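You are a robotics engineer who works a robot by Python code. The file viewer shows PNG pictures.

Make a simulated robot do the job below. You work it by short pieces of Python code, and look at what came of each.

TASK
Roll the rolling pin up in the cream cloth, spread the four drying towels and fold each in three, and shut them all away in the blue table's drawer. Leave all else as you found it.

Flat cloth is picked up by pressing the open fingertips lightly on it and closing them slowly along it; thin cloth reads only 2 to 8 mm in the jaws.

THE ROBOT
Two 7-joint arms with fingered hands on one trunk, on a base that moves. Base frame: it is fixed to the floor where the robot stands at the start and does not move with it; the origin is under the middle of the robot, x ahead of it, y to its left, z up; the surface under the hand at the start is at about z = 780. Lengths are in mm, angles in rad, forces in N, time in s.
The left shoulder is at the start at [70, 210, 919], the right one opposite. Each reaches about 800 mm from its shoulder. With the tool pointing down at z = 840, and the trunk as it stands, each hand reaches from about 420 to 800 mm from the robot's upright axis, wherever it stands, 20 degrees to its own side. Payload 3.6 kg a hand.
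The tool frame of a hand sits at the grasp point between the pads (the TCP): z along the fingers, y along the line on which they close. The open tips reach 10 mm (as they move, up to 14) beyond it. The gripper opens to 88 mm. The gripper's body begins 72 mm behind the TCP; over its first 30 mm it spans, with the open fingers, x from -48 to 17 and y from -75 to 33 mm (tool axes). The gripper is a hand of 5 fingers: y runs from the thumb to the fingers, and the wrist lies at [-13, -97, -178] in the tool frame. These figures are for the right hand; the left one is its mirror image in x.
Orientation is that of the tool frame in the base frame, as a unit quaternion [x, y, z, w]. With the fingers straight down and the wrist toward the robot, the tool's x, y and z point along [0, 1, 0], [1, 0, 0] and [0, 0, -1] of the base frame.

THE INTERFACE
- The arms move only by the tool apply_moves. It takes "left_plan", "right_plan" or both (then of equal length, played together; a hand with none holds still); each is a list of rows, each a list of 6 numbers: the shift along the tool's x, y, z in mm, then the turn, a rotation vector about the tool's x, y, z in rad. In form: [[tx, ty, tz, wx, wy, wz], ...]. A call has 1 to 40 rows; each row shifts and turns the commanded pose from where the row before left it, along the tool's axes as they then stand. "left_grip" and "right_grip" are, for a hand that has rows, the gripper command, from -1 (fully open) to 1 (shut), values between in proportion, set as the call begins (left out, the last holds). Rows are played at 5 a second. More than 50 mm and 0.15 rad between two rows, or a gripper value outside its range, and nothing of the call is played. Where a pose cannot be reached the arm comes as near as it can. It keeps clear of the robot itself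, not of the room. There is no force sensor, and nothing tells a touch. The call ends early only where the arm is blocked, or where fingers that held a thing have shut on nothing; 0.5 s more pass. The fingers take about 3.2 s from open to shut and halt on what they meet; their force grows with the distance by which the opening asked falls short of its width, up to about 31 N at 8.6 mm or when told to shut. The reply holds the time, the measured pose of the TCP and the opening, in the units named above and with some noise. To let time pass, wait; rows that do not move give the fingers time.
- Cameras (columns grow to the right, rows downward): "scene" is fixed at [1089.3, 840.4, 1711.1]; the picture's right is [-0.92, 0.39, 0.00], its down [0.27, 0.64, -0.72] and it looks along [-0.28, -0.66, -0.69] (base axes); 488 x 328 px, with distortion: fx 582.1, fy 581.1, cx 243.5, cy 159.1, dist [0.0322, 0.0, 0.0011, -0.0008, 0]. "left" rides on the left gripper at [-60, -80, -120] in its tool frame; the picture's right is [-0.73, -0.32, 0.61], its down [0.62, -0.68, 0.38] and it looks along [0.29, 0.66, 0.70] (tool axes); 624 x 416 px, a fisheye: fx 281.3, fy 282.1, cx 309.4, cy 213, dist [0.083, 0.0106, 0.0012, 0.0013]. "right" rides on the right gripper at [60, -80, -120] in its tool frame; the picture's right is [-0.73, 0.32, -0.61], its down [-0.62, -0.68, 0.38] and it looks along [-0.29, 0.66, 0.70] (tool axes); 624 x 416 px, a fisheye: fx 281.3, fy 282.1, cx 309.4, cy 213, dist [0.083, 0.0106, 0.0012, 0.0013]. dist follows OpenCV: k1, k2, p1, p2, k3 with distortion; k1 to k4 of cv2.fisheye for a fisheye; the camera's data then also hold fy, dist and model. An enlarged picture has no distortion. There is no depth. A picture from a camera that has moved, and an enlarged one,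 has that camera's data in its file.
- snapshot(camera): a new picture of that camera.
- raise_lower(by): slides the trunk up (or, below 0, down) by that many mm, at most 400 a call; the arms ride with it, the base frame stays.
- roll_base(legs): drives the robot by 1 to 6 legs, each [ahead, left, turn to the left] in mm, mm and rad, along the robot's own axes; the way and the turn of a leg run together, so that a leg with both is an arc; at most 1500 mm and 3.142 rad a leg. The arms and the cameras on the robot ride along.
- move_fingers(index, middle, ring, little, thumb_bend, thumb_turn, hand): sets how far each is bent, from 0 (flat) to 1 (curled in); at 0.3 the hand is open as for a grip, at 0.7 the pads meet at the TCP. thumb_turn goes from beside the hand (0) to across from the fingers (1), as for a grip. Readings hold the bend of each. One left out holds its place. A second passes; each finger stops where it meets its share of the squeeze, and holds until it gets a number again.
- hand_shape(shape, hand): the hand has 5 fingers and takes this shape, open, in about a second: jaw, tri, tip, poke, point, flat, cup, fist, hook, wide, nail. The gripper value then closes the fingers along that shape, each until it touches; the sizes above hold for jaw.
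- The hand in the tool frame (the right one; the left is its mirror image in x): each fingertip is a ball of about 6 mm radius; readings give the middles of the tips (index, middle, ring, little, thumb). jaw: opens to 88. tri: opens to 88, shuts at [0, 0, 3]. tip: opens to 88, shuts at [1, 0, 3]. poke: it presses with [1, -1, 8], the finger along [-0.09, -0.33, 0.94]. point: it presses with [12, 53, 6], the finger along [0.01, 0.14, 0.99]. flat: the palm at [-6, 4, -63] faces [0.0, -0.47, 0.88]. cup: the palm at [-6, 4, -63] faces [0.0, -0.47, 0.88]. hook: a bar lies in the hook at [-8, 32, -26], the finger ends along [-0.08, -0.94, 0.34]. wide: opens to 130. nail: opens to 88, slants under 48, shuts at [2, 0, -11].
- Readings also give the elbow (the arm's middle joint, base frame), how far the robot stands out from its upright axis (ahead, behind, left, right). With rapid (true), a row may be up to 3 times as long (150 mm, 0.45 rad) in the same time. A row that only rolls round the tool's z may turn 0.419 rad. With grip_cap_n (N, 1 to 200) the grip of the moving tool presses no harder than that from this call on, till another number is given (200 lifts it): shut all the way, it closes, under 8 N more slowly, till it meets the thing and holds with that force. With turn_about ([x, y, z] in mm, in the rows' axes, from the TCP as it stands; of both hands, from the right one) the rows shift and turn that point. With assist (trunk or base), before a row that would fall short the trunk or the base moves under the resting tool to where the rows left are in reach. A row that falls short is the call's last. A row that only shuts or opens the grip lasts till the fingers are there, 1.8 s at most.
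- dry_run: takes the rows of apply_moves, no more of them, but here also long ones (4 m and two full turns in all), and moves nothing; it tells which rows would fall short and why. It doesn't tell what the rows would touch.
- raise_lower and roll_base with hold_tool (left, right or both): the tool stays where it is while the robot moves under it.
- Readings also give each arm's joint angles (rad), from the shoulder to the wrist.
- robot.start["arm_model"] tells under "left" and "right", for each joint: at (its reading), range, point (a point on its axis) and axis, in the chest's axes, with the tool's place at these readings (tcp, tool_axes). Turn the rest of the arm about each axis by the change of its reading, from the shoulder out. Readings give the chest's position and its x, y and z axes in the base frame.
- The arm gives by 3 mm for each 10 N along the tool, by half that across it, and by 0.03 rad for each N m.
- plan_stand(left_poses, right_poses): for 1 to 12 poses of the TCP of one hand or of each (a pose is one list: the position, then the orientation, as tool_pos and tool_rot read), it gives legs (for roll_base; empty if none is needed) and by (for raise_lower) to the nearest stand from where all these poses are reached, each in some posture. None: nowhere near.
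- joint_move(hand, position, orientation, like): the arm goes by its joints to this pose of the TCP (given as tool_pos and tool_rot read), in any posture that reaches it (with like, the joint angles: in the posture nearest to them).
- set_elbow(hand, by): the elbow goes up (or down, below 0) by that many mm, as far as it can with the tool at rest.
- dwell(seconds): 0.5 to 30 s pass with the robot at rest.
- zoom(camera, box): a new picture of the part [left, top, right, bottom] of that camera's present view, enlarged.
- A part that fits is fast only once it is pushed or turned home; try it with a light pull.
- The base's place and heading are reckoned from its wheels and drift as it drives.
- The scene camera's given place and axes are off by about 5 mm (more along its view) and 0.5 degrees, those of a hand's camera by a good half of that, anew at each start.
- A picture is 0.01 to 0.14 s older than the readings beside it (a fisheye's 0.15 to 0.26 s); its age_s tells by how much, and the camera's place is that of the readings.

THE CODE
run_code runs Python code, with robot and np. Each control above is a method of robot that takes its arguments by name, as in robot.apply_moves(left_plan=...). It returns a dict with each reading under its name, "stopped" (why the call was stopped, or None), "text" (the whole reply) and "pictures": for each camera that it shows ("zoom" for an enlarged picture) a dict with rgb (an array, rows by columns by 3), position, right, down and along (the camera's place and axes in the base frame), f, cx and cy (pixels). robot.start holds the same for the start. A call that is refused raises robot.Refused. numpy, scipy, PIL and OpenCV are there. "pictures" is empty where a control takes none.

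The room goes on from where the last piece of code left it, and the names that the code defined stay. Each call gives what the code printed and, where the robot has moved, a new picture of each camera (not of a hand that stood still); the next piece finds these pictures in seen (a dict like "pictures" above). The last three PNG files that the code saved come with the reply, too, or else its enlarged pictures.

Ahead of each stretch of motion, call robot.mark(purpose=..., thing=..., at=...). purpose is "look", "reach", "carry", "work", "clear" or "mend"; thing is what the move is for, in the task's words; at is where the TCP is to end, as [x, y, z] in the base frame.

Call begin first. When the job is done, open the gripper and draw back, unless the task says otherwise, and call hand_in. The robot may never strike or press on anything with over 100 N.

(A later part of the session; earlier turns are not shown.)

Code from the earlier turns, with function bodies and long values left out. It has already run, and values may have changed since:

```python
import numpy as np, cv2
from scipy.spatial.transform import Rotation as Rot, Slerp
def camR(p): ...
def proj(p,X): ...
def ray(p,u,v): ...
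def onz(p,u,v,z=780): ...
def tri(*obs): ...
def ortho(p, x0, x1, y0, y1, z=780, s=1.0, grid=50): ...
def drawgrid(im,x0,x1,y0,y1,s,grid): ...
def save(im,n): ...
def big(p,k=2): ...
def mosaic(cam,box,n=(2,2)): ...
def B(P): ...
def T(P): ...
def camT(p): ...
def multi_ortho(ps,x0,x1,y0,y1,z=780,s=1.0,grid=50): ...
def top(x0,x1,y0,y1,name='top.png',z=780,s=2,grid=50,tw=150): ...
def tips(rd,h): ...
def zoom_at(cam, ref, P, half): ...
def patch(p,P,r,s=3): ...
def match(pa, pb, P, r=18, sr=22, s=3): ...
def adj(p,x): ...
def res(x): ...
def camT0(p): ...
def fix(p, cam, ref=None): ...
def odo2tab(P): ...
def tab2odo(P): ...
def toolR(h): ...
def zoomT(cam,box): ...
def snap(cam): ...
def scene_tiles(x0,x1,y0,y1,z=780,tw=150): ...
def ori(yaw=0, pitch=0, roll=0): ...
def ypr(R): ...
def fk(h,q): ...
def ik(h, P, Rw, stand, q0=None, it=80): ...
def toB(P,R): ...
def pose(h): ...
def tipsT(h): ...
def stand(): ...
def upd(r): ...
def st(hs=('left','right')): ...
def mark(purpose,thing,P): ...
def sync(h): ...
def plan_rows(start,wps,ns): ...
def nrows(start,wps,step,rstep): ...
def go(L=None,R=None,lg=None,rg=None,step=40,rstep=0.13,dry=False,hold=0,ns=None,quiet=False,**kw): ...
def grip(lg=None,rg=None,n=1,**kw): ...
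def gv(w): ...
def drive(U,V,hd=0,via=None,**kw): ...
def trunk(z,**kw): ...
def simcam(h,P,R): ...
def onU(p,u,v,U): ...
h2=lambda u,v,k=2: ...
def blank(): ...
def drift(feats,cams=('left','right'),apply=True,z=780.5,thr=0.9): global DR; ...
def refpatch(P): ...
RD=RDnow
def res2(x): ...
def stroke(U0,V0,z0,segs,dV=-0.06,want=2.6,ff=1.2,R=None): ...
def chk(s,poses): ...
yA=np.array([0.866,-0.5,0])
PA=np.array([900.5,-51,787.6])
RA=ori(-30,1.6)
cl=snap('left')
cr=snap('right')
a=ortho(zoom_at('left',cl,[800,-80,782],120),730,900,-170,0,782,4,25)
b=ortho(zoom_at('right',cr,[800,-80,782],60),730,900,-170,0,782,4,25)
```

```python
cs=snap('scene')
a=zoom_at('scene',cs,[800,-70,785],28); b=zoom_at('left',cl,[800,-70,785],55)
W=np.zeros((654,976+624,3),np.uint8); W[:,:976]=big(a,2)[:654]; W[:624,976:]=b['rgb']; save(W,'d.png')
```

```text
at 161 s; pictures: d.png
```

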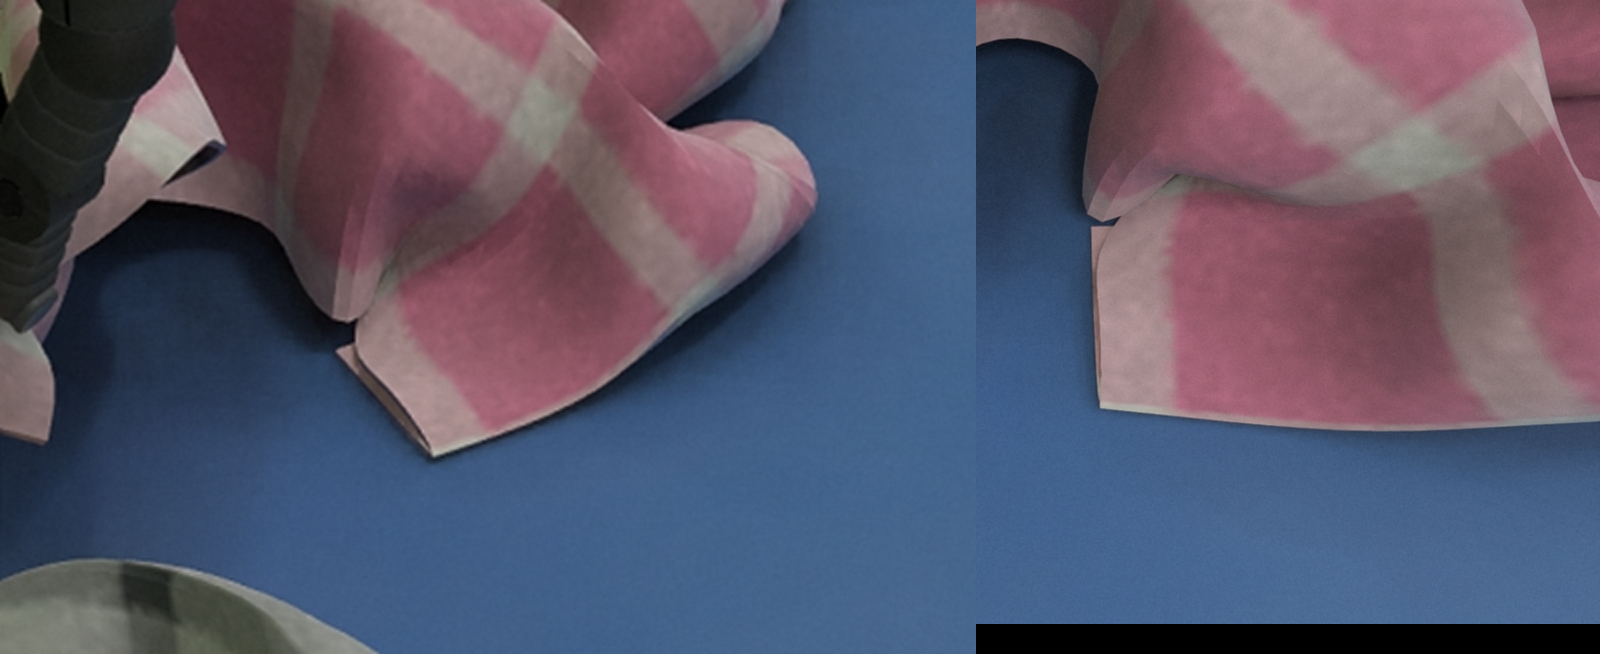

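```python
def side(az,el=0,h='right'):
    # handshake pose: fingers (z) along azimuth az, tilted down by el; pinch line horizontal
    z=Rot.from_euler('z',az,degrees=True).apply([np.cos(np.radians(el)),0,-np.sin(np.radians(el))])
    y=Rot.from_euler('z',az+(-90 if h=='right' else 90),degrees=True).apply([1,0,0])
    return np.array([np.cross(y,z),y,z]).T
HP=np.array([700,-110,1230.]); RH=ori(-30,40)
line=np.array([[700,-110,z] for z in(1230,1100,950,800)])
for P,az,el in[([640,-330,1000],60,20),([620,-320,1000],45,25),([660,-340,1000],75,20)]:
    c=simcam('right',P,side(az,el)); print(P,az,el,c['position'].round(),proj(c,line).round().tolist(),chk(stand(),[('right',P,side(az,el))]))
    go(R=[(P,side(az,el))],dry=True)
go(L=[([820,-60,1000],ori(-25,15)),(HP,RH)],dry=True); blank()
```

```text
[640, -330, 1000] 60 20 [ 525. -370. 1097.] [[-76.0, 133.0], [26.0, 246.0], [143.0, 340.0], [230.0, 392.0]] [(9.66, 0.03)]
12 rows: right hand would fall short: row 12 (row 12: joint 4 at its end (1 is at the shoulder); short by 7.0 mm and 0.07 rad; the last pose is in reach with the trunk moved by -100.0 mm; with assist the robot looks for a place from which the rows are in reach)
right fingertips at the last pose, as now bent (base frame): [[482.0, -586.0, 1005.0], [479.0, -587.0, 990.0], [473.0, -593.0, 980.0], [455.0, -603.0, 972.0], [420.0, -507.0, 1000.0]]
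[620, -320, 1000] 45 25 [ 504. -322. 1105.] [[-142.0, 125.0], [-19.0, 260.0], [116.0, 362.0], [209.0, 410.0]] [(43.85, 0.03)]
12 rows: right hand would fall short: row 9, 10, 11, 12 (row 9: joint 4 at its end (1 is at the shoulder); short by 3.0 mm and 0.017 rad; the last pose is in reach with the trunk moved by -150.0 mm; with assist the robot looks for a place from which the rows are in reach)
right fingertips at the last pose, as now bent (base frame): [[457.0, -576.0, 1005.0], [452.0, -577.0, 991.0], [444.0, -582.0, 980.0], [424.0, -586.0, 974.0], [417.0, -484.0, 1001.0]]
[660, -340, 1000] 75 20 [ 559. -408. 1097.] [[-38.0, 114.0], [53.0, 219.0], [156.0, 311.0], [235.0, 366.0]] [(0.0, 0.22)]
11 rows: every row is in reach
right fingertips at the last pose, as now bent (base frame): [[505.0, -593.0, 1005.0], [503.0, -596.0, 991.0], [498.0, -603.0, 980.0], [484.0, -616.0, 972.0], [425.0, -533.0, 1001.0]]
12 rows: every row is in reach
left fingertips at the last pose, as now bent (base frame): [[590.0, -375.0, 1229.0], [601.0, -366.0, 1228.0], [609.0, -354.0, 1229.0], [616.0, -343.0, 1238.0], [589.0, -366.0, 1224.0]]
at 161 s; pictures: scene, a.png
```

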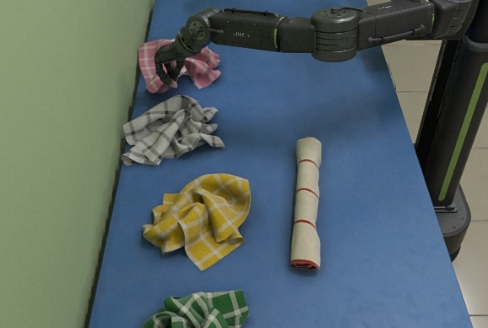

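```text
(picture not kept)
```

```python
HP=np.array([770,-130,1230.]); RH=ori(-30,40)
line=np.array([[770,-130,z] for z in(1230,1100,950,800)])
for P,R in[([720,-360,980],side(95,20)),([720,-370,980],side(85,30)),([700,-380,980],ori(65,40)),([700,-380,1000],ori(70,40,-20)),([700,-380,1000],ori(70,40,20))]:
    c=simcam('right',P,R); print(P,ypr(R),c['position'].round(),proj(c,line).round().tolist(),chk(stand(),[('right',P,R)]))
blank()
```

```text
[720, -360, 980] [ 5. -0. 70.] [ 648. -459. 1077.] [[32.0, 51.0], [105.0, 147.0], [189.0, 242.0], [257.0, 307.0]] [(0.0, 0.68)]
[720, -370, 980] [-5. -0. 60.] [ 634. -437. 1092.] [[-25.0, 19.0], [52.0, 137.0], [139.0, 244.0], [206.0, 312.0]] [(0.0, 0.61)]
[700, -380, 980] [65. 40. -0.] [ 587. -480. 1021.] [[377.0, 37.0], [316.0, 100.0], [244.0, 180.0], [182.0, 255.0]] [(0.0, 0.45)]
[700, -380, 1000] [ 70.  40. -20.] [ 567. -460. 1019.] [[383.0, 58.0], [307.0, 102.0], [215.0, 162.0], [134.0, 223.0]] [(0.0, 0.56)]
[700, -380, 1000] [70. 40. 20.] [ 635. -513. 1051.] [[373.0, 60.0], [333.0, 138.0], [286.0, 230.0], [246.0, 309.0]] [(0.0, 0.08)]
at 161 s; pictures: a.png
```

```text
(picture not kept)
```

```python
mark('work','pink drying towel',HP)
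WP=np.array([730,-380,985.])
go(L=[([830,-70,1020],ori(-25,18)),(HP,RH)],R=[([730,-395,970],side(75,55)),(WP,side(95,20))],step=35)
cl=snap('left'); cr=snap('right'); cs=snap('scene')
a=zoom_at('right',cr,[770,-130,1000],170); b=zoom_at('left',cl,[770,-130,1000],100)
save(np.hstack([a['rgb'],b['rgb']]),'d.png')
```

```text
left [ 767.3 -128.6 1230.5] [-30.3  39.8   0.2] err [-2.7  1.4  0.5] gap 0.0
right [ 728.1 -379.9  986.2] [ 5.   0.3 70. ] err [-1.9  0.1  1.2] gap 88.1
at 166 s; pictures: scene, right, left, d.png
```

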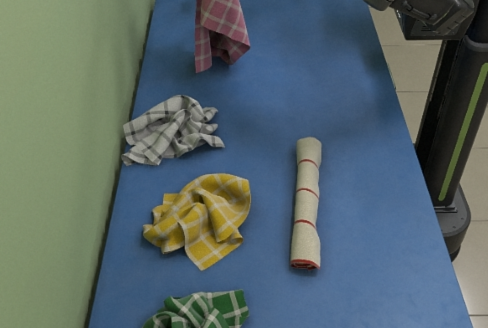

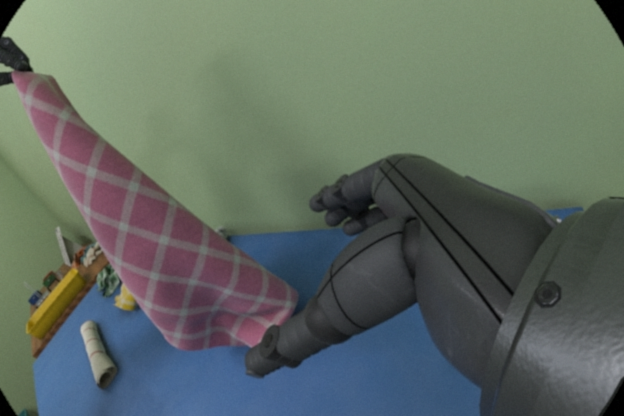

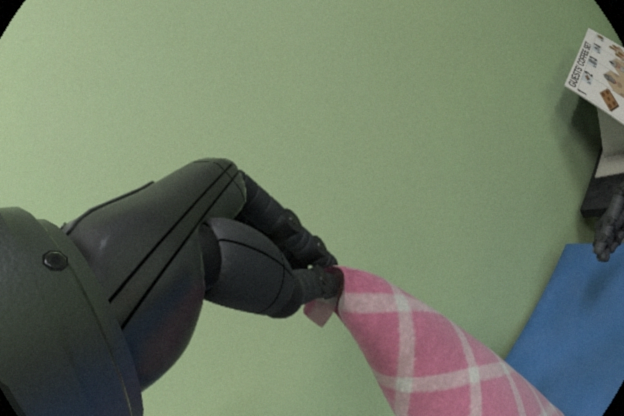

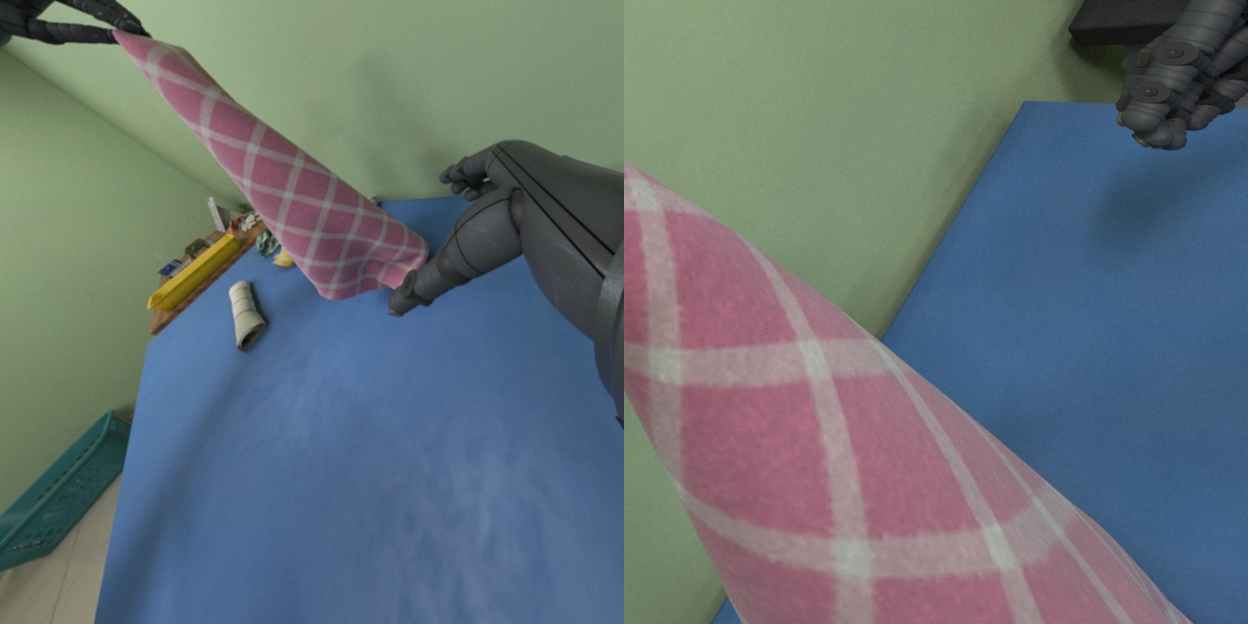

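```python
z=zoomT('scene',[160,0,290,87]); im=big(z,2)
for zz in range(780,1030,50):
    q=proj(z,[768,-129,zz])*2; cv2.circle(im,tuple(q.round().astype(int)),3,(255,255,0),-1); cv2.putText(im,str(zz),tuple((q+[5,0]).round().astype(int)),0,0.45,(255,255,0),1)
save(im,'d.png'); zs=z
```

```text
at 170 s; pictures: d.png
```

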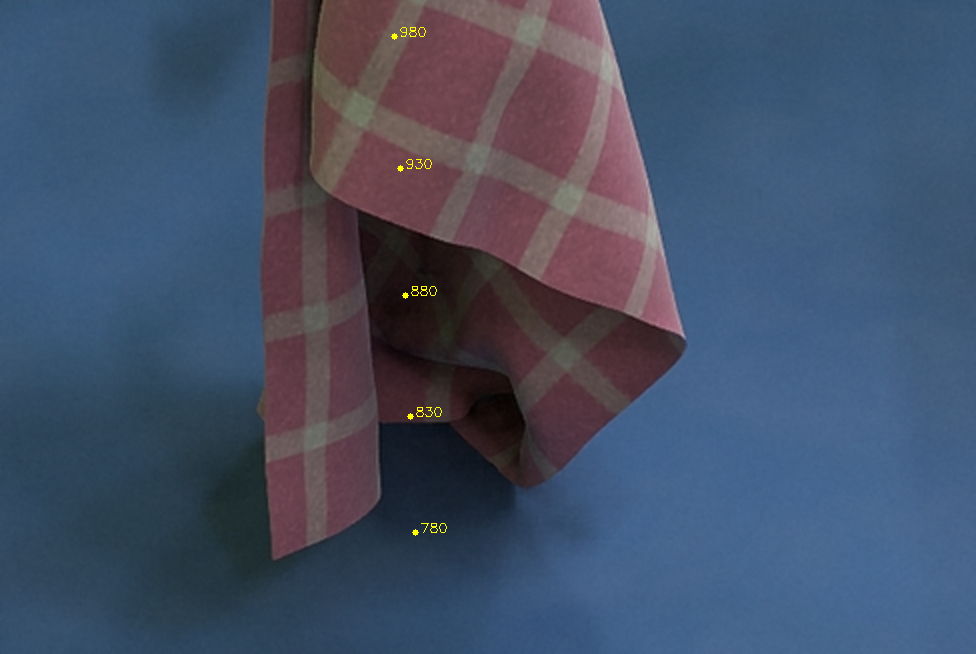

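```python
s=stand()
for cz in(1100,1150):
    s2=(s[0],s[1],s[2],cz)
    print(cz,[ (yw,chk(s2,[('left',[690,-130,1320],ori(yw,30))])) for yw in(-90,-110,-130)])
    print(cz,[ (az,el,chk(s2,[('right',[690,-190,900],side(az,el))])) for az in(90,110,125) for el in(0,20)])
blank()
```

```text
1100 [(-90, [(2.91, 0.03)]), (-110, [(44.26, 0.03)]), (-130, [(87.71, 0.03)])]
1100 [(90, 0, [(0.0, 0.71)]), (90, 20, [(0.0, 0.59)]), (110, 0, [(0.0, 0.52)]), (110, 20, [(0.0, 0.75)]), (125, 0, [(0.0, 0.26)]), (125, 20, [(0.0, 0.39)])]
1150 [(-90, [(0.0, 0.03)]), (-110, [(33.27, 0.03)]), (-130, [(78.09, 0.03)])]
1150 [(90, 0, [(0.0, 0.84)]), (90, 20, [(0.0, 0.69)]), (110, 0, [(0.0, 0.46)]), (110, 20, [(0.0, 0.7)]), (125, 0, [(0.0, 0.22)]), (125, 20, [(0.0, 0.37)])]
at 170 s; pictures: a.png
```

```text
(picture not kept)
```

```python
s=stand(); ql=RD['left_joint angles']
for cz in(1130,):
  s2=(s[0],s[1],s[2],cz)
  for yw in(-100,-120,-140):
    out=[]
    for pt in(0,20,40):
      for rl in(-50,-25,0,25,50):
        q,e,er,m,el=ik('left',[690,-130,1320],ori(yw,pt,rl),s2,ql,it=60)
        if e<1 and m>0.1: out.append((pt,rl,round(m,2),el.round().tolist()))
    print(cz,yw,out)
print(ori(-100,20,40).round(2)); blank()
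```

```text
1130 -100 [(0, 50, np.float64(0.33), [445.0, 190.0, 1281.0]), (20, 25, np.float64(0.14), [475.0, 167.0, 1258.0]), (20, 50, np.float64(0.5), [459.0, 214.0, 1222.0]), (40, 25, np.float64(0.28), [497.0, 179.0, 1172.0]), (40, 50, np.float64(0.73), [456.0, 233.0, 1175.0])]
1130 -120 [(0, 50, np.float64(0.18), [465.0, 180.0, 1262.0]), (20, 50, np.float64(0.24), [488.0, 185.0, 1197.0]), (40, 50, np.float64(0.33), [504.0, 172.0, 1125.0])]
1130 -140 []
[[ 0.79 -0.16  0.59]
 [ 0.08 -0.93 -0.37]
 [ 0.6   0.34 -0.72]]
at 170 s; pictures: a.png
```

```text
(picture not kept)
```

```python
HP=np.array([690,-130,1315.]); RH=ori(-108,22,48); WP=np.array([680,-400,930.])
mark('work','pink drying towel',HP)
trunk(1130)
r=go(L=[(HP,RH)],R=[(WP,side(100,20))],rstep=0.1,dry=True)
if 'every row is in reach' in r['text']:
    go(L=[(HP,RH)],R=[(WP,side(100,20))],rstep=0.1)
```

```text
12 rows: every row is in reach
left fingertips at the last pose, as now bent (base frame): [[573.0, -389.0, 1311.0], [584.0, -392.0, 1321.0], [593.0, -390.0, 1331.0], [597.0, -388.0, 1347.0], [581.0, -384.0, 1311.0]]
right fingertips at the last pose, as now bent (base frame): [[508.0, -637.0, 935.0], [507.0, -641.0, 920.0], [506.0, -649.0, 909.0], [499.0, -667.0, 901.0], [410.0, -617.0, 930.0]]
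left [ 689.7 -130.7 1316.2] [-108.1   22.3   48.4] err [-0.3 -0.7  1.2] gap 0.0
right [ 679.5 -399.9  930.9] [ 9.9  0.  70. ] err [-0.5  0.1  0.9] gap 88.1
at 175 s; pictures: scene, right, left
```

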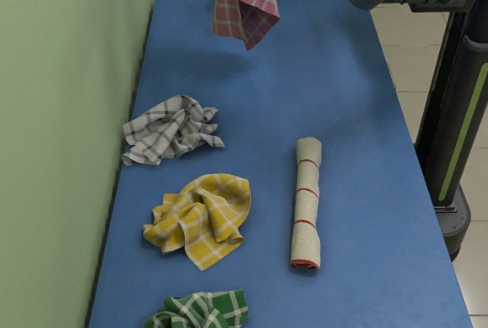

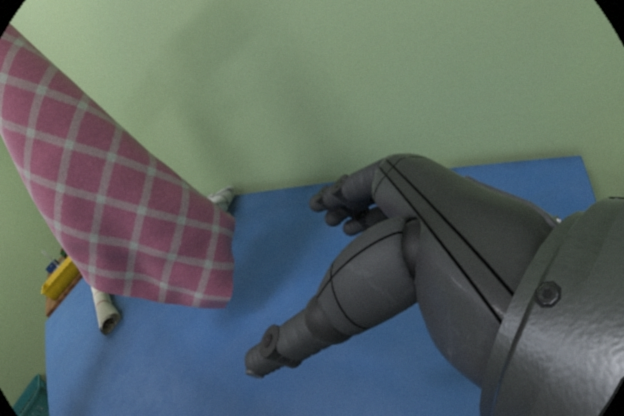

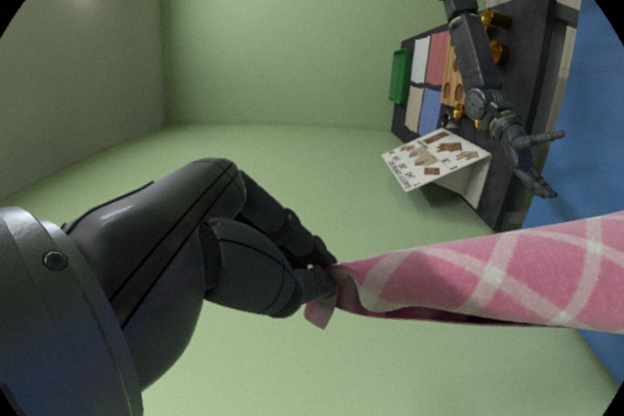

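```python
cr=snap('right'); cs=snap('scene')
zs=zoom_at('scene',cs,[690,-130,900],65); zr=zoom_at('right',cr,[690,-130,920],120)
W=np.zeros((654,976+624,3),np.uint8); b2=big(zs,2)[:654]; W[:b2.shape[0],:976]=b2; W[:624,976:]=zr['rgb']; save(W,'d.png')
```

```text
at 176 s; pictures: d.png
```

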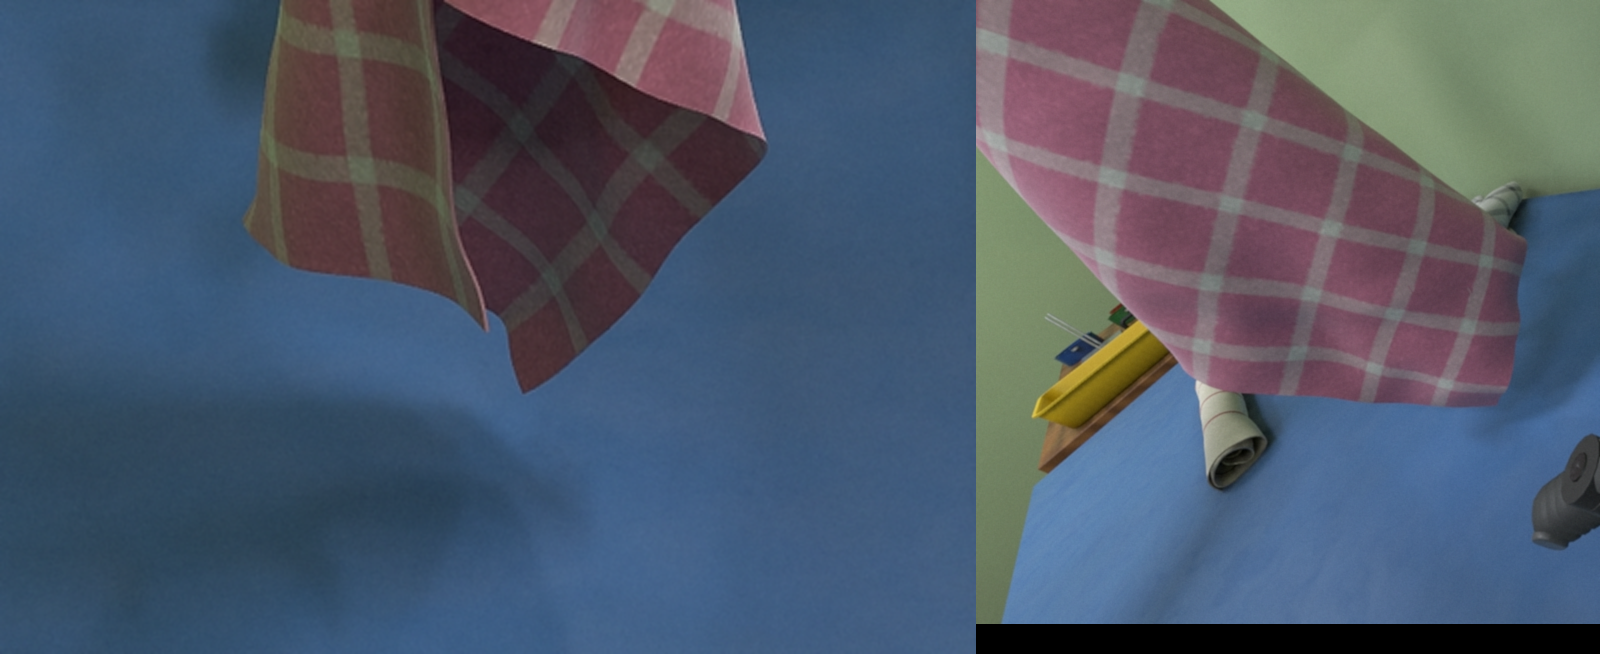

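```python
RH=ori(72,15,-52); HP=np.array([720,-130,1320.])
wp=[([705,-130,1320],ori(-25,45,0)),(HP,RH)]
r=go(L=wp,rstep=0.12,dry=True)
if 'every row is in reach' in r['text']:
    mark('work','pink drying towel',HP); go(L=wp,rstep=0.12)
```

```text
24 rows: every row is in reach
left fingertips at the last pose, as now bent (base frame): [[609.0, -401.0, 1323.0], [603.0, -394.0, 1311.0], [595.0, -387.0, 1303.0], [585.0, -374.0, 1299.0], [601.0, -404.0, 1316.0]]
STOPPED: stopped in row 17 (left hand): the arm was blocked; the commanded pose is now the measured one
clock: 182.4
left_tool_pos: [593.4, -394.5, 1320.4]
left_tool_rot: [0.746, 0.515, 0.081, 0.414]
left_finger_gap: 0.0
left_shape: jaw
left_bend: [0.7, 0.71, 0.72, 0.72, 0.73, 1.0]
left_fingertips: [[-6.4, 2.7, 3.0], [10.0, 2.0, 5.7], [23.3, -1.3, -0.7], [34.7, -0.9, -10.2], [3.1, -4.5, 2.3]]
left_joint angles: [2.313, 0.668, -1.613, 1.983, 0.85, -1.255, 1.702]
left_elbow: [465.0, 10.0, 1304.0]
right_tool_pos: [458.6, -629.3, 930.8]
right_tool_rot: [0.644, 0.506, 0.451, -0.354]
right_finger_gap: 88.1
right_shape: jaw
right_bend: [0.3, 0.3, 0.3, 0.31, 0.3, 0.97]
right_fingertips: [[4.8, 50.0, 2.4
left [ 709.  -130.8 1320.4] [ 13.4  44.5 -25.4] gap 0.0 q [ 2.31  0.67 -1.61  1.98  0.85 -1.25  1.7 ]
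stand [ 167.1 -187.3    0.1 1129.4] t 182.4
Traceback (most recent call last):
  File "code69", line 6, in <module>
    mark('work','pink drying towel',HP); go(L=wp,rstep=0.12)
                                         ~~^^^^^^^^^^^^^^^^^
RuntimeError: stopped
at 183 s; pictures: scene, left
```

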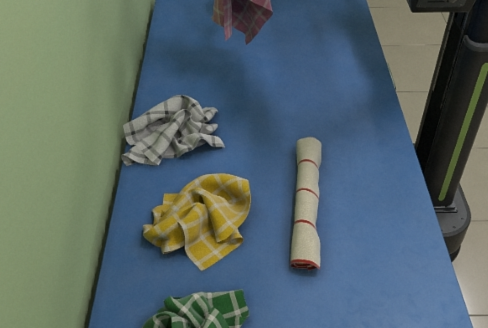

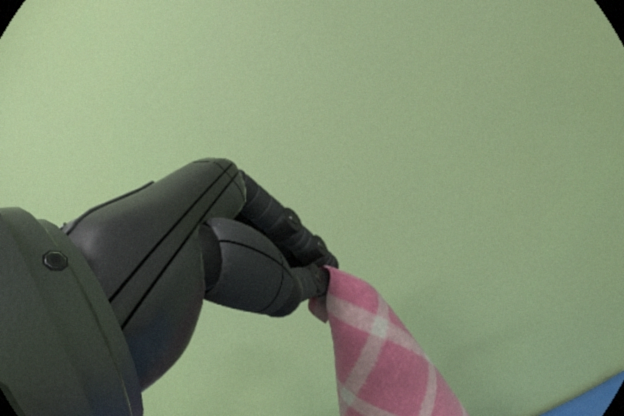

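```python
cr=snap('right'); cs=snap('scene')
zs=zoom_at('scene',cs,[720,-130,900],65); zr=zoom_at('right',cr,[720,-130,940],120)
W=np.zeros((654,976+624,3),np.uint8); b2=big(zs,2)[:654]; W[:b2.shape[0],:976]=b2; W[:624,976:]=zr['rgb']; save(W,'d.png')
```

```text
at 184 s; pictures: d.png
```

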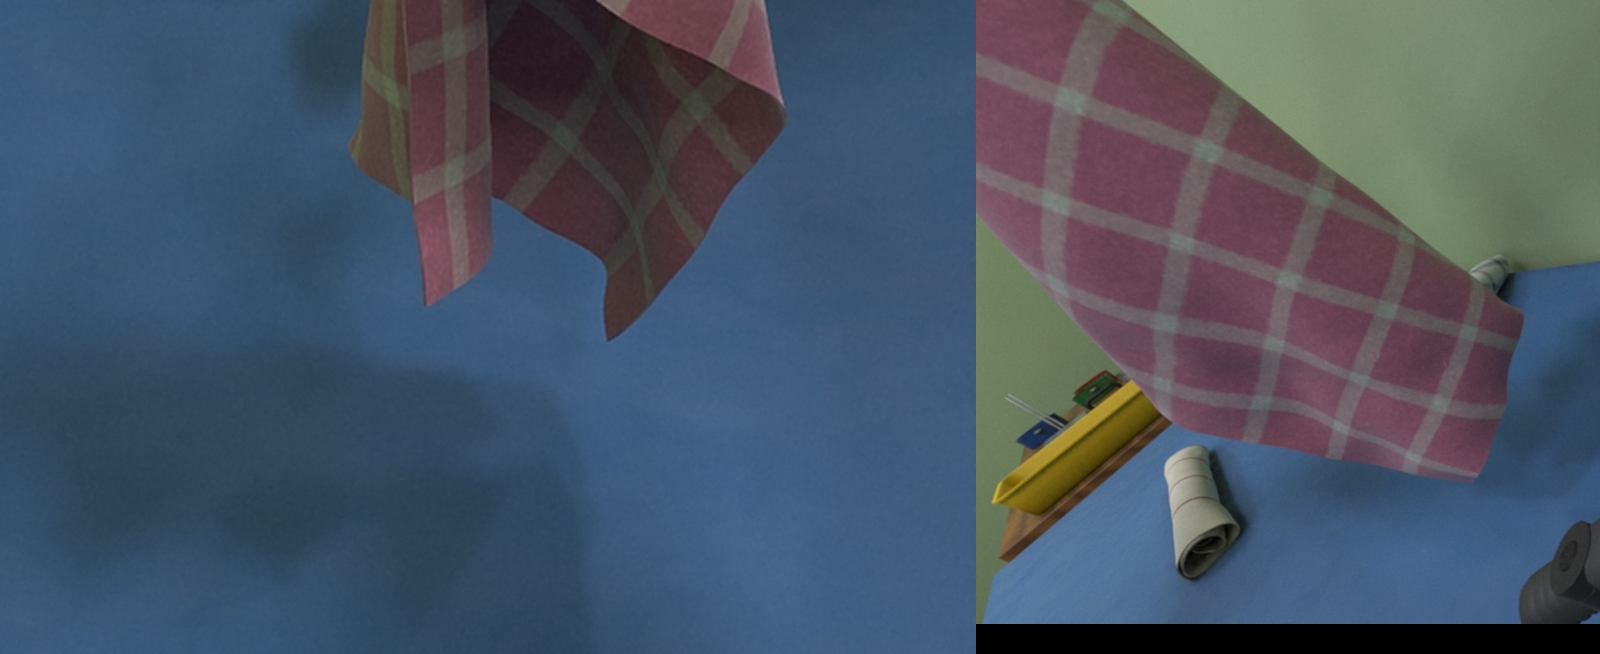

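```python
ims=[]
for k in range(3):
    upd(robot.dwell(seconds=2.5)); ims.append(zoom_at('scene',cs,[720,-130,900],65)['rgb'][:326])
print(RD['left_fingertips']); st()
cl=snap('left'); zl=zoom_at('left',cl,pose('left')[0],80)
W=np.zeros((652,976+624,3),np.uint8); W[:326,:488]=ims[0]; W[:326,488:976]=ims[1]; W[326:,:488]=ims[2]; W[:624,976:]=zl['rgb']; save(W,'d.png')
```

```text
[[-6.4, 2.7, 3.0], [10.0, 2.0, 5.7], [23.3, -1.3, -0.7], [34.7, -0.9, -10.2], [3.0, -4.1, 1.6]]
left [ 708.9 -131.1 1320.4] [ 13.3  44.5 -25.3] gap 0.0 q [ 2.31  0.67 -1.61  1.98  0.85 -1.25  1.7 ]
right [ 679.3 -400.1  930.9] [ 9.9  0.  70. ] gap 88.1 q [ 0.8   1.22 -1.08  1.68  2.68 -0.62 -0.18]
stand [ 167.1 -187.3    0.1 1129.4] t 194.0
at 194 s; pictures: scene, d.png
```

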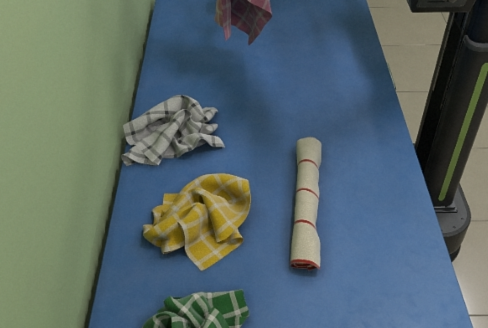

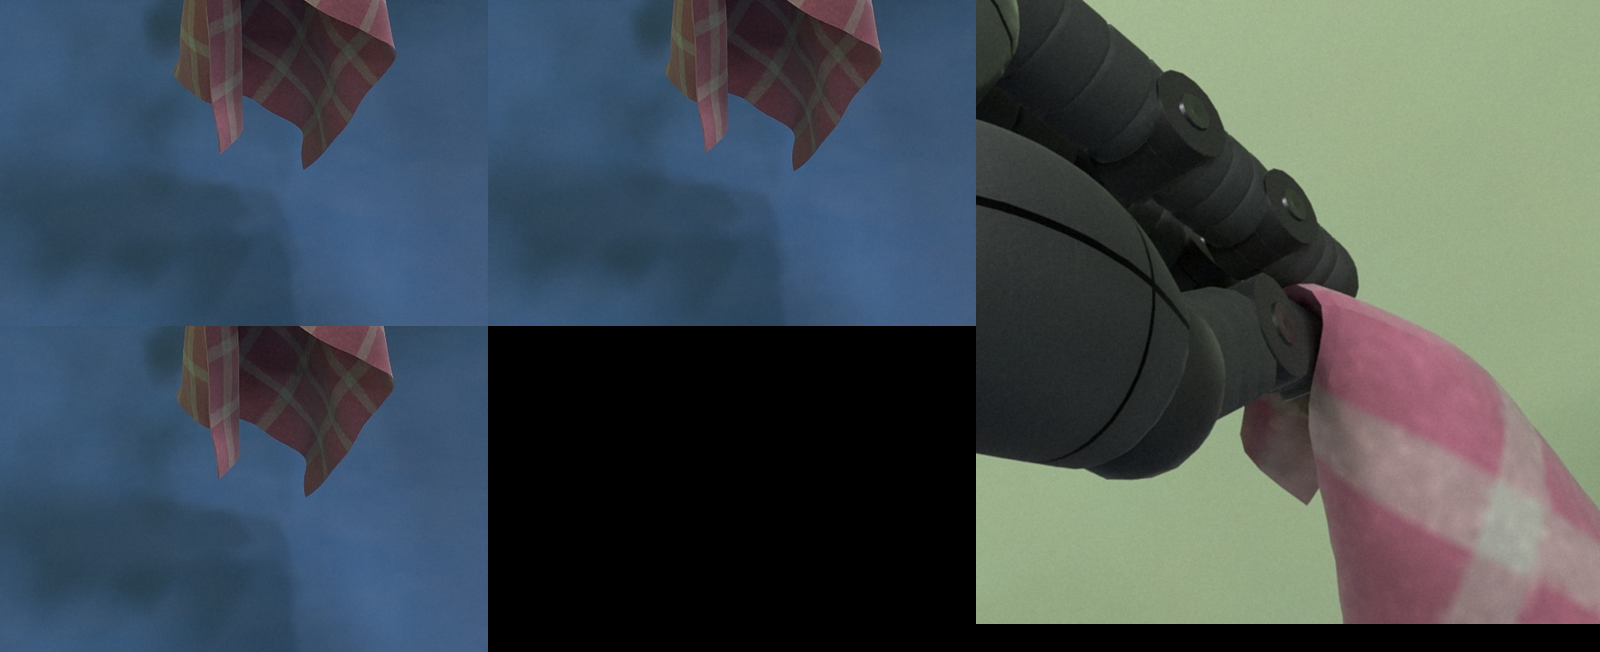

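```python
Rl=ori(-20,35)
wl=[([550,-240,1325],Rl)]; wr=[([640,-490,930],ori(35,15))]
r=go(L=wl,R=wr,dry=True); go(L=wl+[([800,-240,1110],ori(-20,25))],dry=True)
if 'every row is in reach' in r['text']:
    mark('work','pink drying towel',[800,-240,1110])
    go(L=wl,R=wr,step=22,rstep=0.1)
```

```text
10 rows: every row is in reach
left fingertips at the last pose, as now bent (base frame): [[403.0, -437.0, 1324.0], [414.0, -427.0, 1322.0], [419.0, -413.0, 1324.0], [425.0, -401.0, 1333.0], [405.0, -427.0, 1321.0]]
right fingertips at the last pose, as now bent (base frame): [[433.0, -681.0, 942.0], [436.0, -696.0, 940.0], [439.0, -708.0, 944.0], [434.0, -723.0, 959.0], [339.0, -705.0, 917.0]]
14 rows: every row is in reach
left fingertips at the last pose, as now bent (base frame): [[632.0, -538.0, 1109.0], [643.0, -527.0, 1107.0], [648.0, -514.0, 1110.0], [655.0, -503.0, 1120.0], [633.0, -528.0, 1107.0]]
left [ 550.2 -240.3 1325. ] [-19.6  35.3  -0.3] err [ 0.2 -0.3 -0. ] gap 0.0
right [ 639.1 -490.4  930.9] [34.6 15.2  0. ] err [-0.9 -0.4  0.9] gap 88.1
at 197 s; pictures: scene, right, left
```

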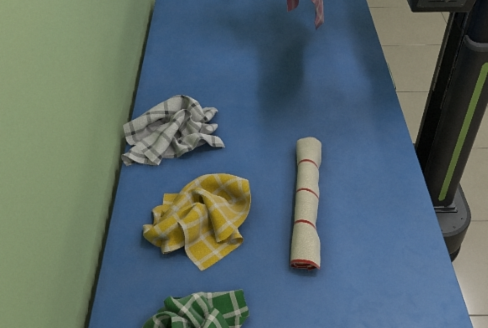

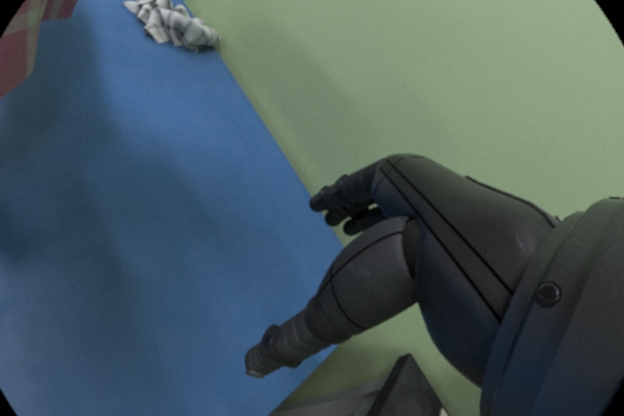

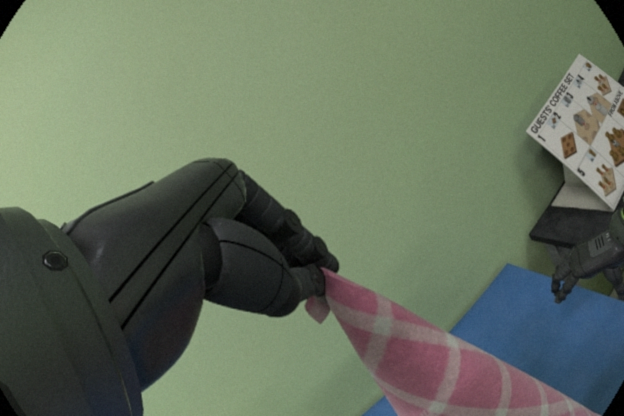

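```python
cr=snap('right'); cs=snap('scene'); cl=snap('left')
zs=zoom_at('scene',cs,[550,-240,860],65); zr=zoom_at('right',cr,[550,-240,880],120)
W=np.zeros((654,976+624,3),np.uint8); b2=big(zs,2)[:654]; W[:b2.shape[0],:976]=b2; W[:624,976:]=zr['rgb']; save(W,'d.png'); print(RD['left_fingertips'])
```

```text
[[-6.3, 0.8, 3.2], [10.0, 2.0, 5.7], [23.3, -1.3, -0.7], [34.7, -0.9, -10.2], [3.0, -4.1, 1.6]]
at 199 s; pictures: d.png
```

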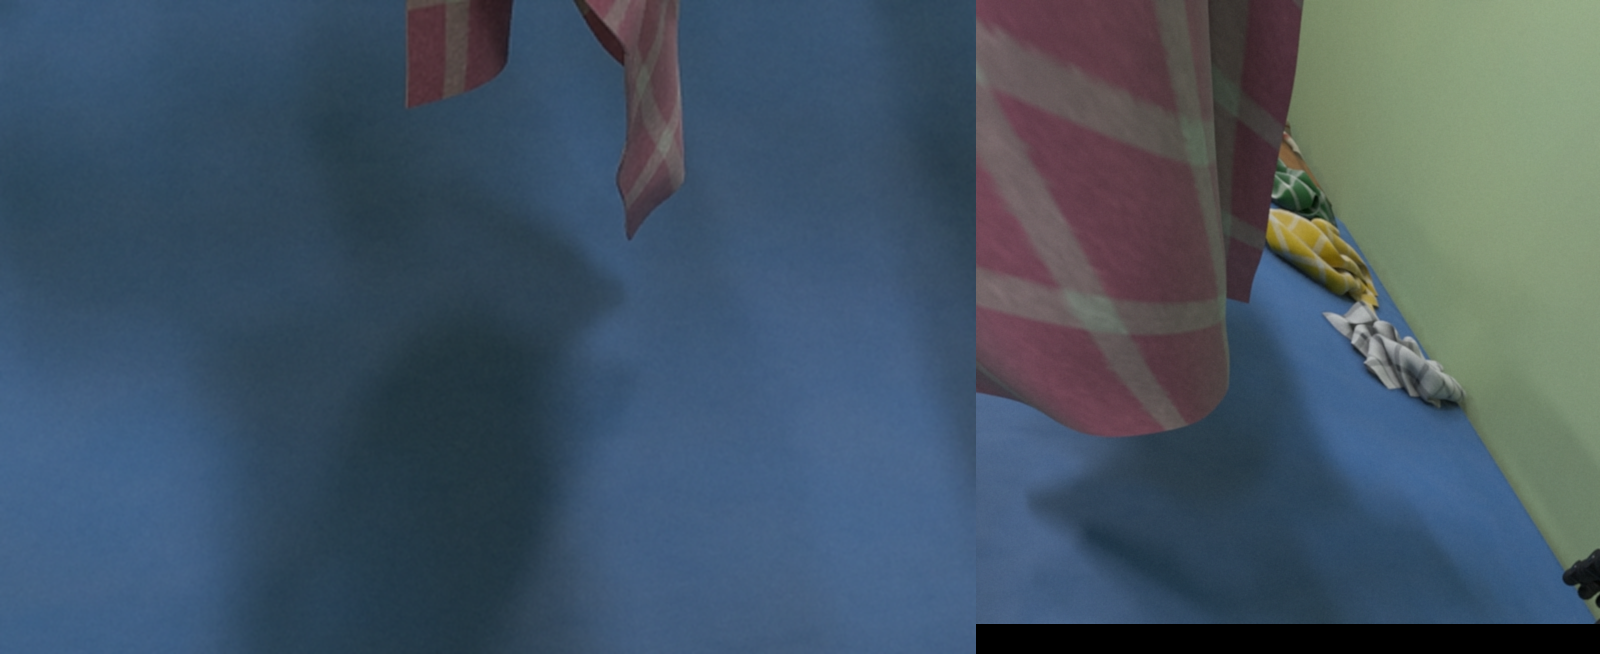

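```python
print('D',tri((zs,*h2(407,107)),(zr,1250-976,301)))
print('C on axis guess',onz(zs,*h2(630,238),805),onz(zs,*h2(507,66),880))
ql=RD['left_joint angles']
for P in([550,-240,1325],[550,-300,1325],[600,-300,1325],[520,-330,1325]):
    print(P,[(yw,np.round(ik('left',P,ori(yw,35),stand(),ql)[1:4:2],2).tolist()) for yw in(-60,-80,-100,-115)])
blank()
```

```text
D (array([ 582. , -210.6,  905.4]), [4.1, 4.1])
C on axis guess [ 490.963 -287.967  805.   ] [ 543.288 -286.451  880.   ]
[550, -240, 1325] [(-60, [0.0, 0.51]), (-80, [0.0, 0.44]), (-100, [0.0, 0.24]), (-115, [0.0, 0.06])]
[550, -300, 1325] [(-60, [0.0, 0.53]), (-80, [0.0, 0.5]), (-100, [0.0, 0.29]), (-115, [0.0, 0.1])]
[600, -300, 1325] [(-60, [0.0, 0.55]), (-80, [0.0, 0.45]), (-100, [0.0, 0.22]), (-115, [0.0, 0.03])]
[520, -330, 1325] [(-60, [0.0, 0.5]), (-80, [0.0, 0.55]), (-100, [0.0, 0.36]), (-115, [0.0, 0.18])]
at 199 s; pictures: a.png
```

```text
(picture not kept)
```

```python
HP=np.array([580,-250,1325.]); RH=ori(-103,35); WP=np.array([610,-500,930.])
r=go(L=[(HP,RH)],R=[(WP,side(105,20))],rstep=0.085,dry=True)
if 'every row is in reach' in r['text']:
    mark('work','pink drying towel',HP); go(L=[(HP,RH)],R=[(WP,side(105,20))],rstep=0.085)
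```

```text
18 rows: every row is in reach
left fingertips at the last pose, as now bent (base frame): [[421.0, -451.0, 1323.0], [433.0, -462.0, 1323.0], [447.0, -465.0, 1324.0], [460.0, -469.0, 1334.0], [431.0, -452.0, 1321.0]]
right fingertips at the last pose, as now bent (base frame): [[404.0, -697.0, 935.0], [404.0, -700.0, 920.0], [404.0, -708.0, 909.0], [398.0, -727.0, 902.0], [305.0, -684.0, 930.0]]
left [ 580.4 -250.3 1325.3] [-103.3   35.1    0.2] err [ 0.4 -0.3  0.3] gap 0.0
right [ 609.2 -500.1  930.6] [14.9 -0.1 70.1] err [-0.8 -0.1  0.6] gap 88.1
at 207 s; pictures: scene, right, left
```

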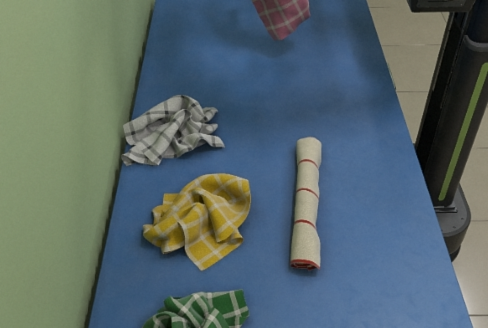

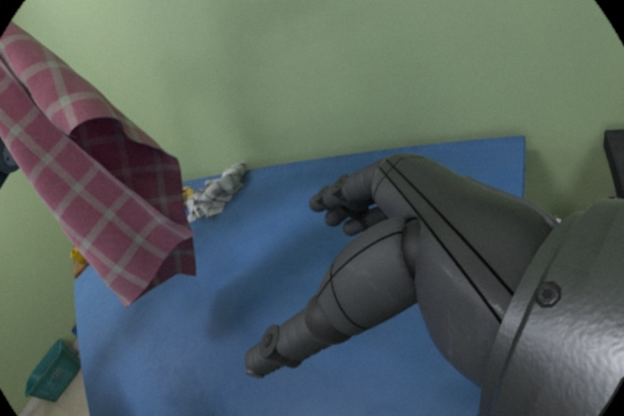

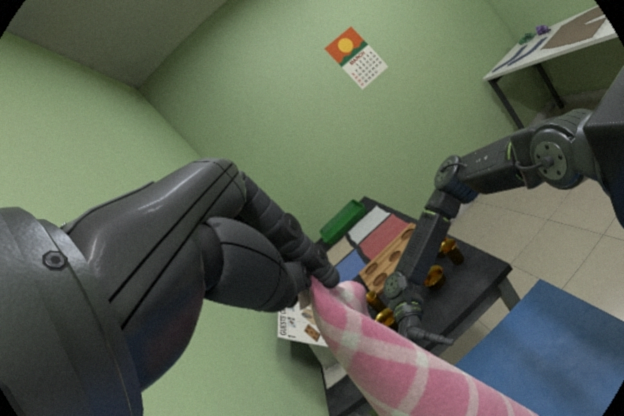

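```python
cr=snap('right'); cs=snap('scene'); cl=snap('left')
zs=zoom_at('scene',cs,[580,-250,860],65); zr=zoom_at('right',cr,[580,-250,930],120)
W=np.zeros((654,976+624,3),np.uint8); b2=big(zs,2)[:654]; W[:b2.shape[0],:976]=b2; W[:624,976:]=zr['rgb']; save(W,'d.png'); print(RD['left_fingertips'])
```

```text
[[-4.1, -6.3, 0.2], [9.5, 9.0, 7.2], [23.3, -1.3, -0.7], [34.7, -0.9, -10.2], [8.4, 2.5, -1.3]]
at 209 s; pictures: d.png
```

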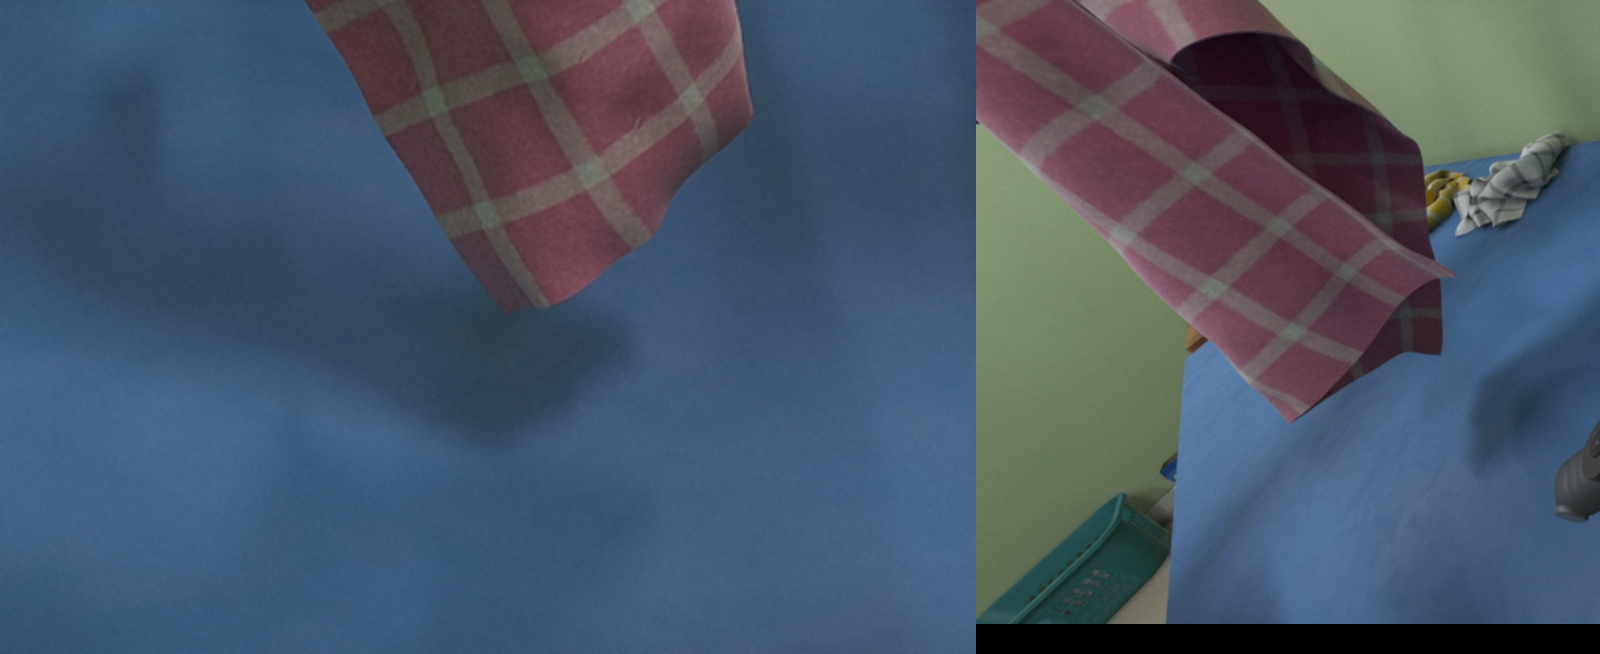

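```python
def atlen(p,u,v,C,L):
    r=ray(p,u,v); o=p['position']-C; b=r@o; disc=b*b-(o@o-L*L)
    return [(p['position']+r*t).round(1) for t in(-b-np.sqrt(max(disc,0)),-b+np.sqrt(max(disc,0)))]
PL_=pose('left')[0]
zr2=zoom_at('right',cr,zr['position']+ray(zr,430,300)*250,60); im=big(zr2,1.5); save(im,'d.png')
for L in(418,423,428): print(L,atlen(zr,1455-976,277,PL_,L))
print('C',tri((zs,*h2(508,313)),(zr,1441-976,354)))
print('fold',tri((zs,*h2(752,113)),(zr,1291-976,421)))
print(zr['position'])
```

```text
418 [array([ 577.5, -492.3,  984.5]), array([ 609.5, -291.9,  910.4])]
423 [array([ 574.8, -508.9,  990.7]), array([ 612.2, -275.3,  904.3])]
428 [array([ 572.5, -523.7,  996.1]), array([ 614.6, -260.5,  898.8])]
C (array([ 575.2, -190.1,  833.6]), [2.1, 2.1])
fold (array([ 489.6, -224.5,  895.7]), [0.2, 0.3])
[ 559.25  -606.208 1026.646]
at 212 s; pictures: d.png
```

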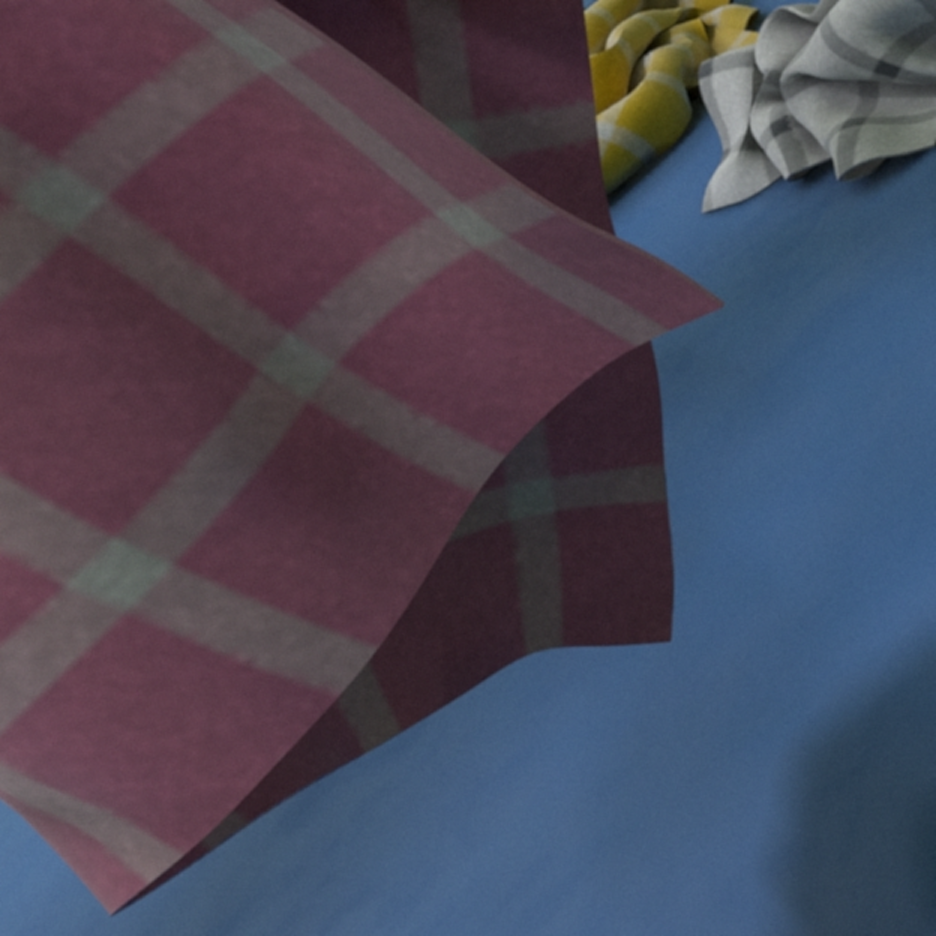

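```python
def frame(z,y):
    z=np.asarray(z,float); z=z/np.linalg.norm(z); y=np.asarray(y,float); y=y-z*(y@z); y/=np.linalg.norm(y); return np.array([np.cross(y,z),y,z]).T
def azv(a,e=0): return np.array([np.cos(np.radians(a))*np.cos(np.radians(e)),np.sin(np.radians(a))*np.cos(np.radians(e)),np.sin(np.radians(e))])
qr=RD['right_joint angles']; t=azv(15); n=azv(105)
for Dp in([600,-275,920],[560,-200,920],[600,-275,1020]):
  for phi in(-75,-50,-25,0,25,50):
    out=[]
    for mis in(0,20,35):
        zin=-(t*np.cos(np.radians(phi))+np.array([0,0,1])*np.sin(np.radians(phi)))
        z=zin*np.cos(np.radians(mis))+n*np.sin(np.radians(mis)); R=frame(z,n)
        q,e,er,m,el=ik('right',Dp,R,stand(),qr,it=70); out.append((mis,round(e),round(m,2)))
    print(Dp,phi,out)
blank()
```

```text
[600, -275, 920] -75 [(0, 70, np.float64(0.03)), (20, 40, np.float64(0.03)), (35, 14, np.float64(0.03))]
[600, -275, 920] -50 [(0, 111, np.float64(0.03)), (20, 64, np.float64(0.03)), (35, 28, np.float64(0.03))]
[600, -275, 920] -25 [(0, 126, np.float64(0.03)), (20, 72, np.float64(0.03)), (35, 33, np.float64(0.03))]
[600, -275, 920] 0 [(0, 105, np.float64(0.03)), (20, 61, np.float64(0.03)), (35, 28, np.float64(0.03))]
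[600, -275, 920] 25 [(0, 61, np.float64(0.03)), (20, 35, np.float64(0.03)), (35, 13, np.float64(0.03))]
[600, -275, 920] 50 [(0, 10, np.float64(0.03)), (20, 1, np.float64(0.03)), (35, 0, np.float64(0.03))]
[560, -200, 920] -75 [(0, 50, np.float64(0.03)), (20, 15, np.float64(0.03)), (35, 0, np.float64(0.04))]
[560, -200, 920] -50 [(0, 84, np.float64(0.03)), (20, 36, np.float64(0.03)), (35, 0, np.float64(0.03))]
[560, -200, 920] -25 [(0, 95, np.float64(0.03)), (20, 42, np.float64(0.03)), (35, 3, np.float64(0.03))]
[560, -200, 920] 0 [(0, 76, np.float64(0.03)), (20, 32, np.float64(0.03)), (35, 0, np.float64(0.03))]
[560, -200, 920] 25 [(0, 38, np.float64(0.03)), (20, 7, np.float64(0.03)), (35, 0, np.float64(0.05))]
[560, -200, 920] 50 [(0, 0, np.float64(0.03)), (20, 0, np.float64(0.1)), (35, 0, np.float64(0.17))]
[600, -275, 1020] -75 [(0, 38, np.float64(0.03)), (20, 16, np.float64(0.03)), (35, 0, np.float64(0.03))]
[600, -275, 1020] -50 [(0, 84, np.float64(0.03)), (20, 45, np.float64(0.03)), (35, 13, np.float64(0.03))]
[600, -275, 1020] -25 [(0, 114, np.float64(0.03)), (20, 61, np.float64(0.03)), (35, 22, np.float64(0.03))]
[600, -275, 1020] 0 [(0, 111, np.float64(0.03)), (20, 60, np.float64(0.03)), (35, 22, np.float64(0.03))]
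[600, -275, 1020] 25 [(0, 76, np.float64(0.03)), (20, 41, np.float64(0.03)), (35, 12, np.float64(0.03))]
[600, -275, 1020] 50 [(0, 28, np.float64(0.03)), (20, 10, np.float64(0.03)), (35, 0, np.float64(0.03))]
at 212 s; pictures: a.png
```

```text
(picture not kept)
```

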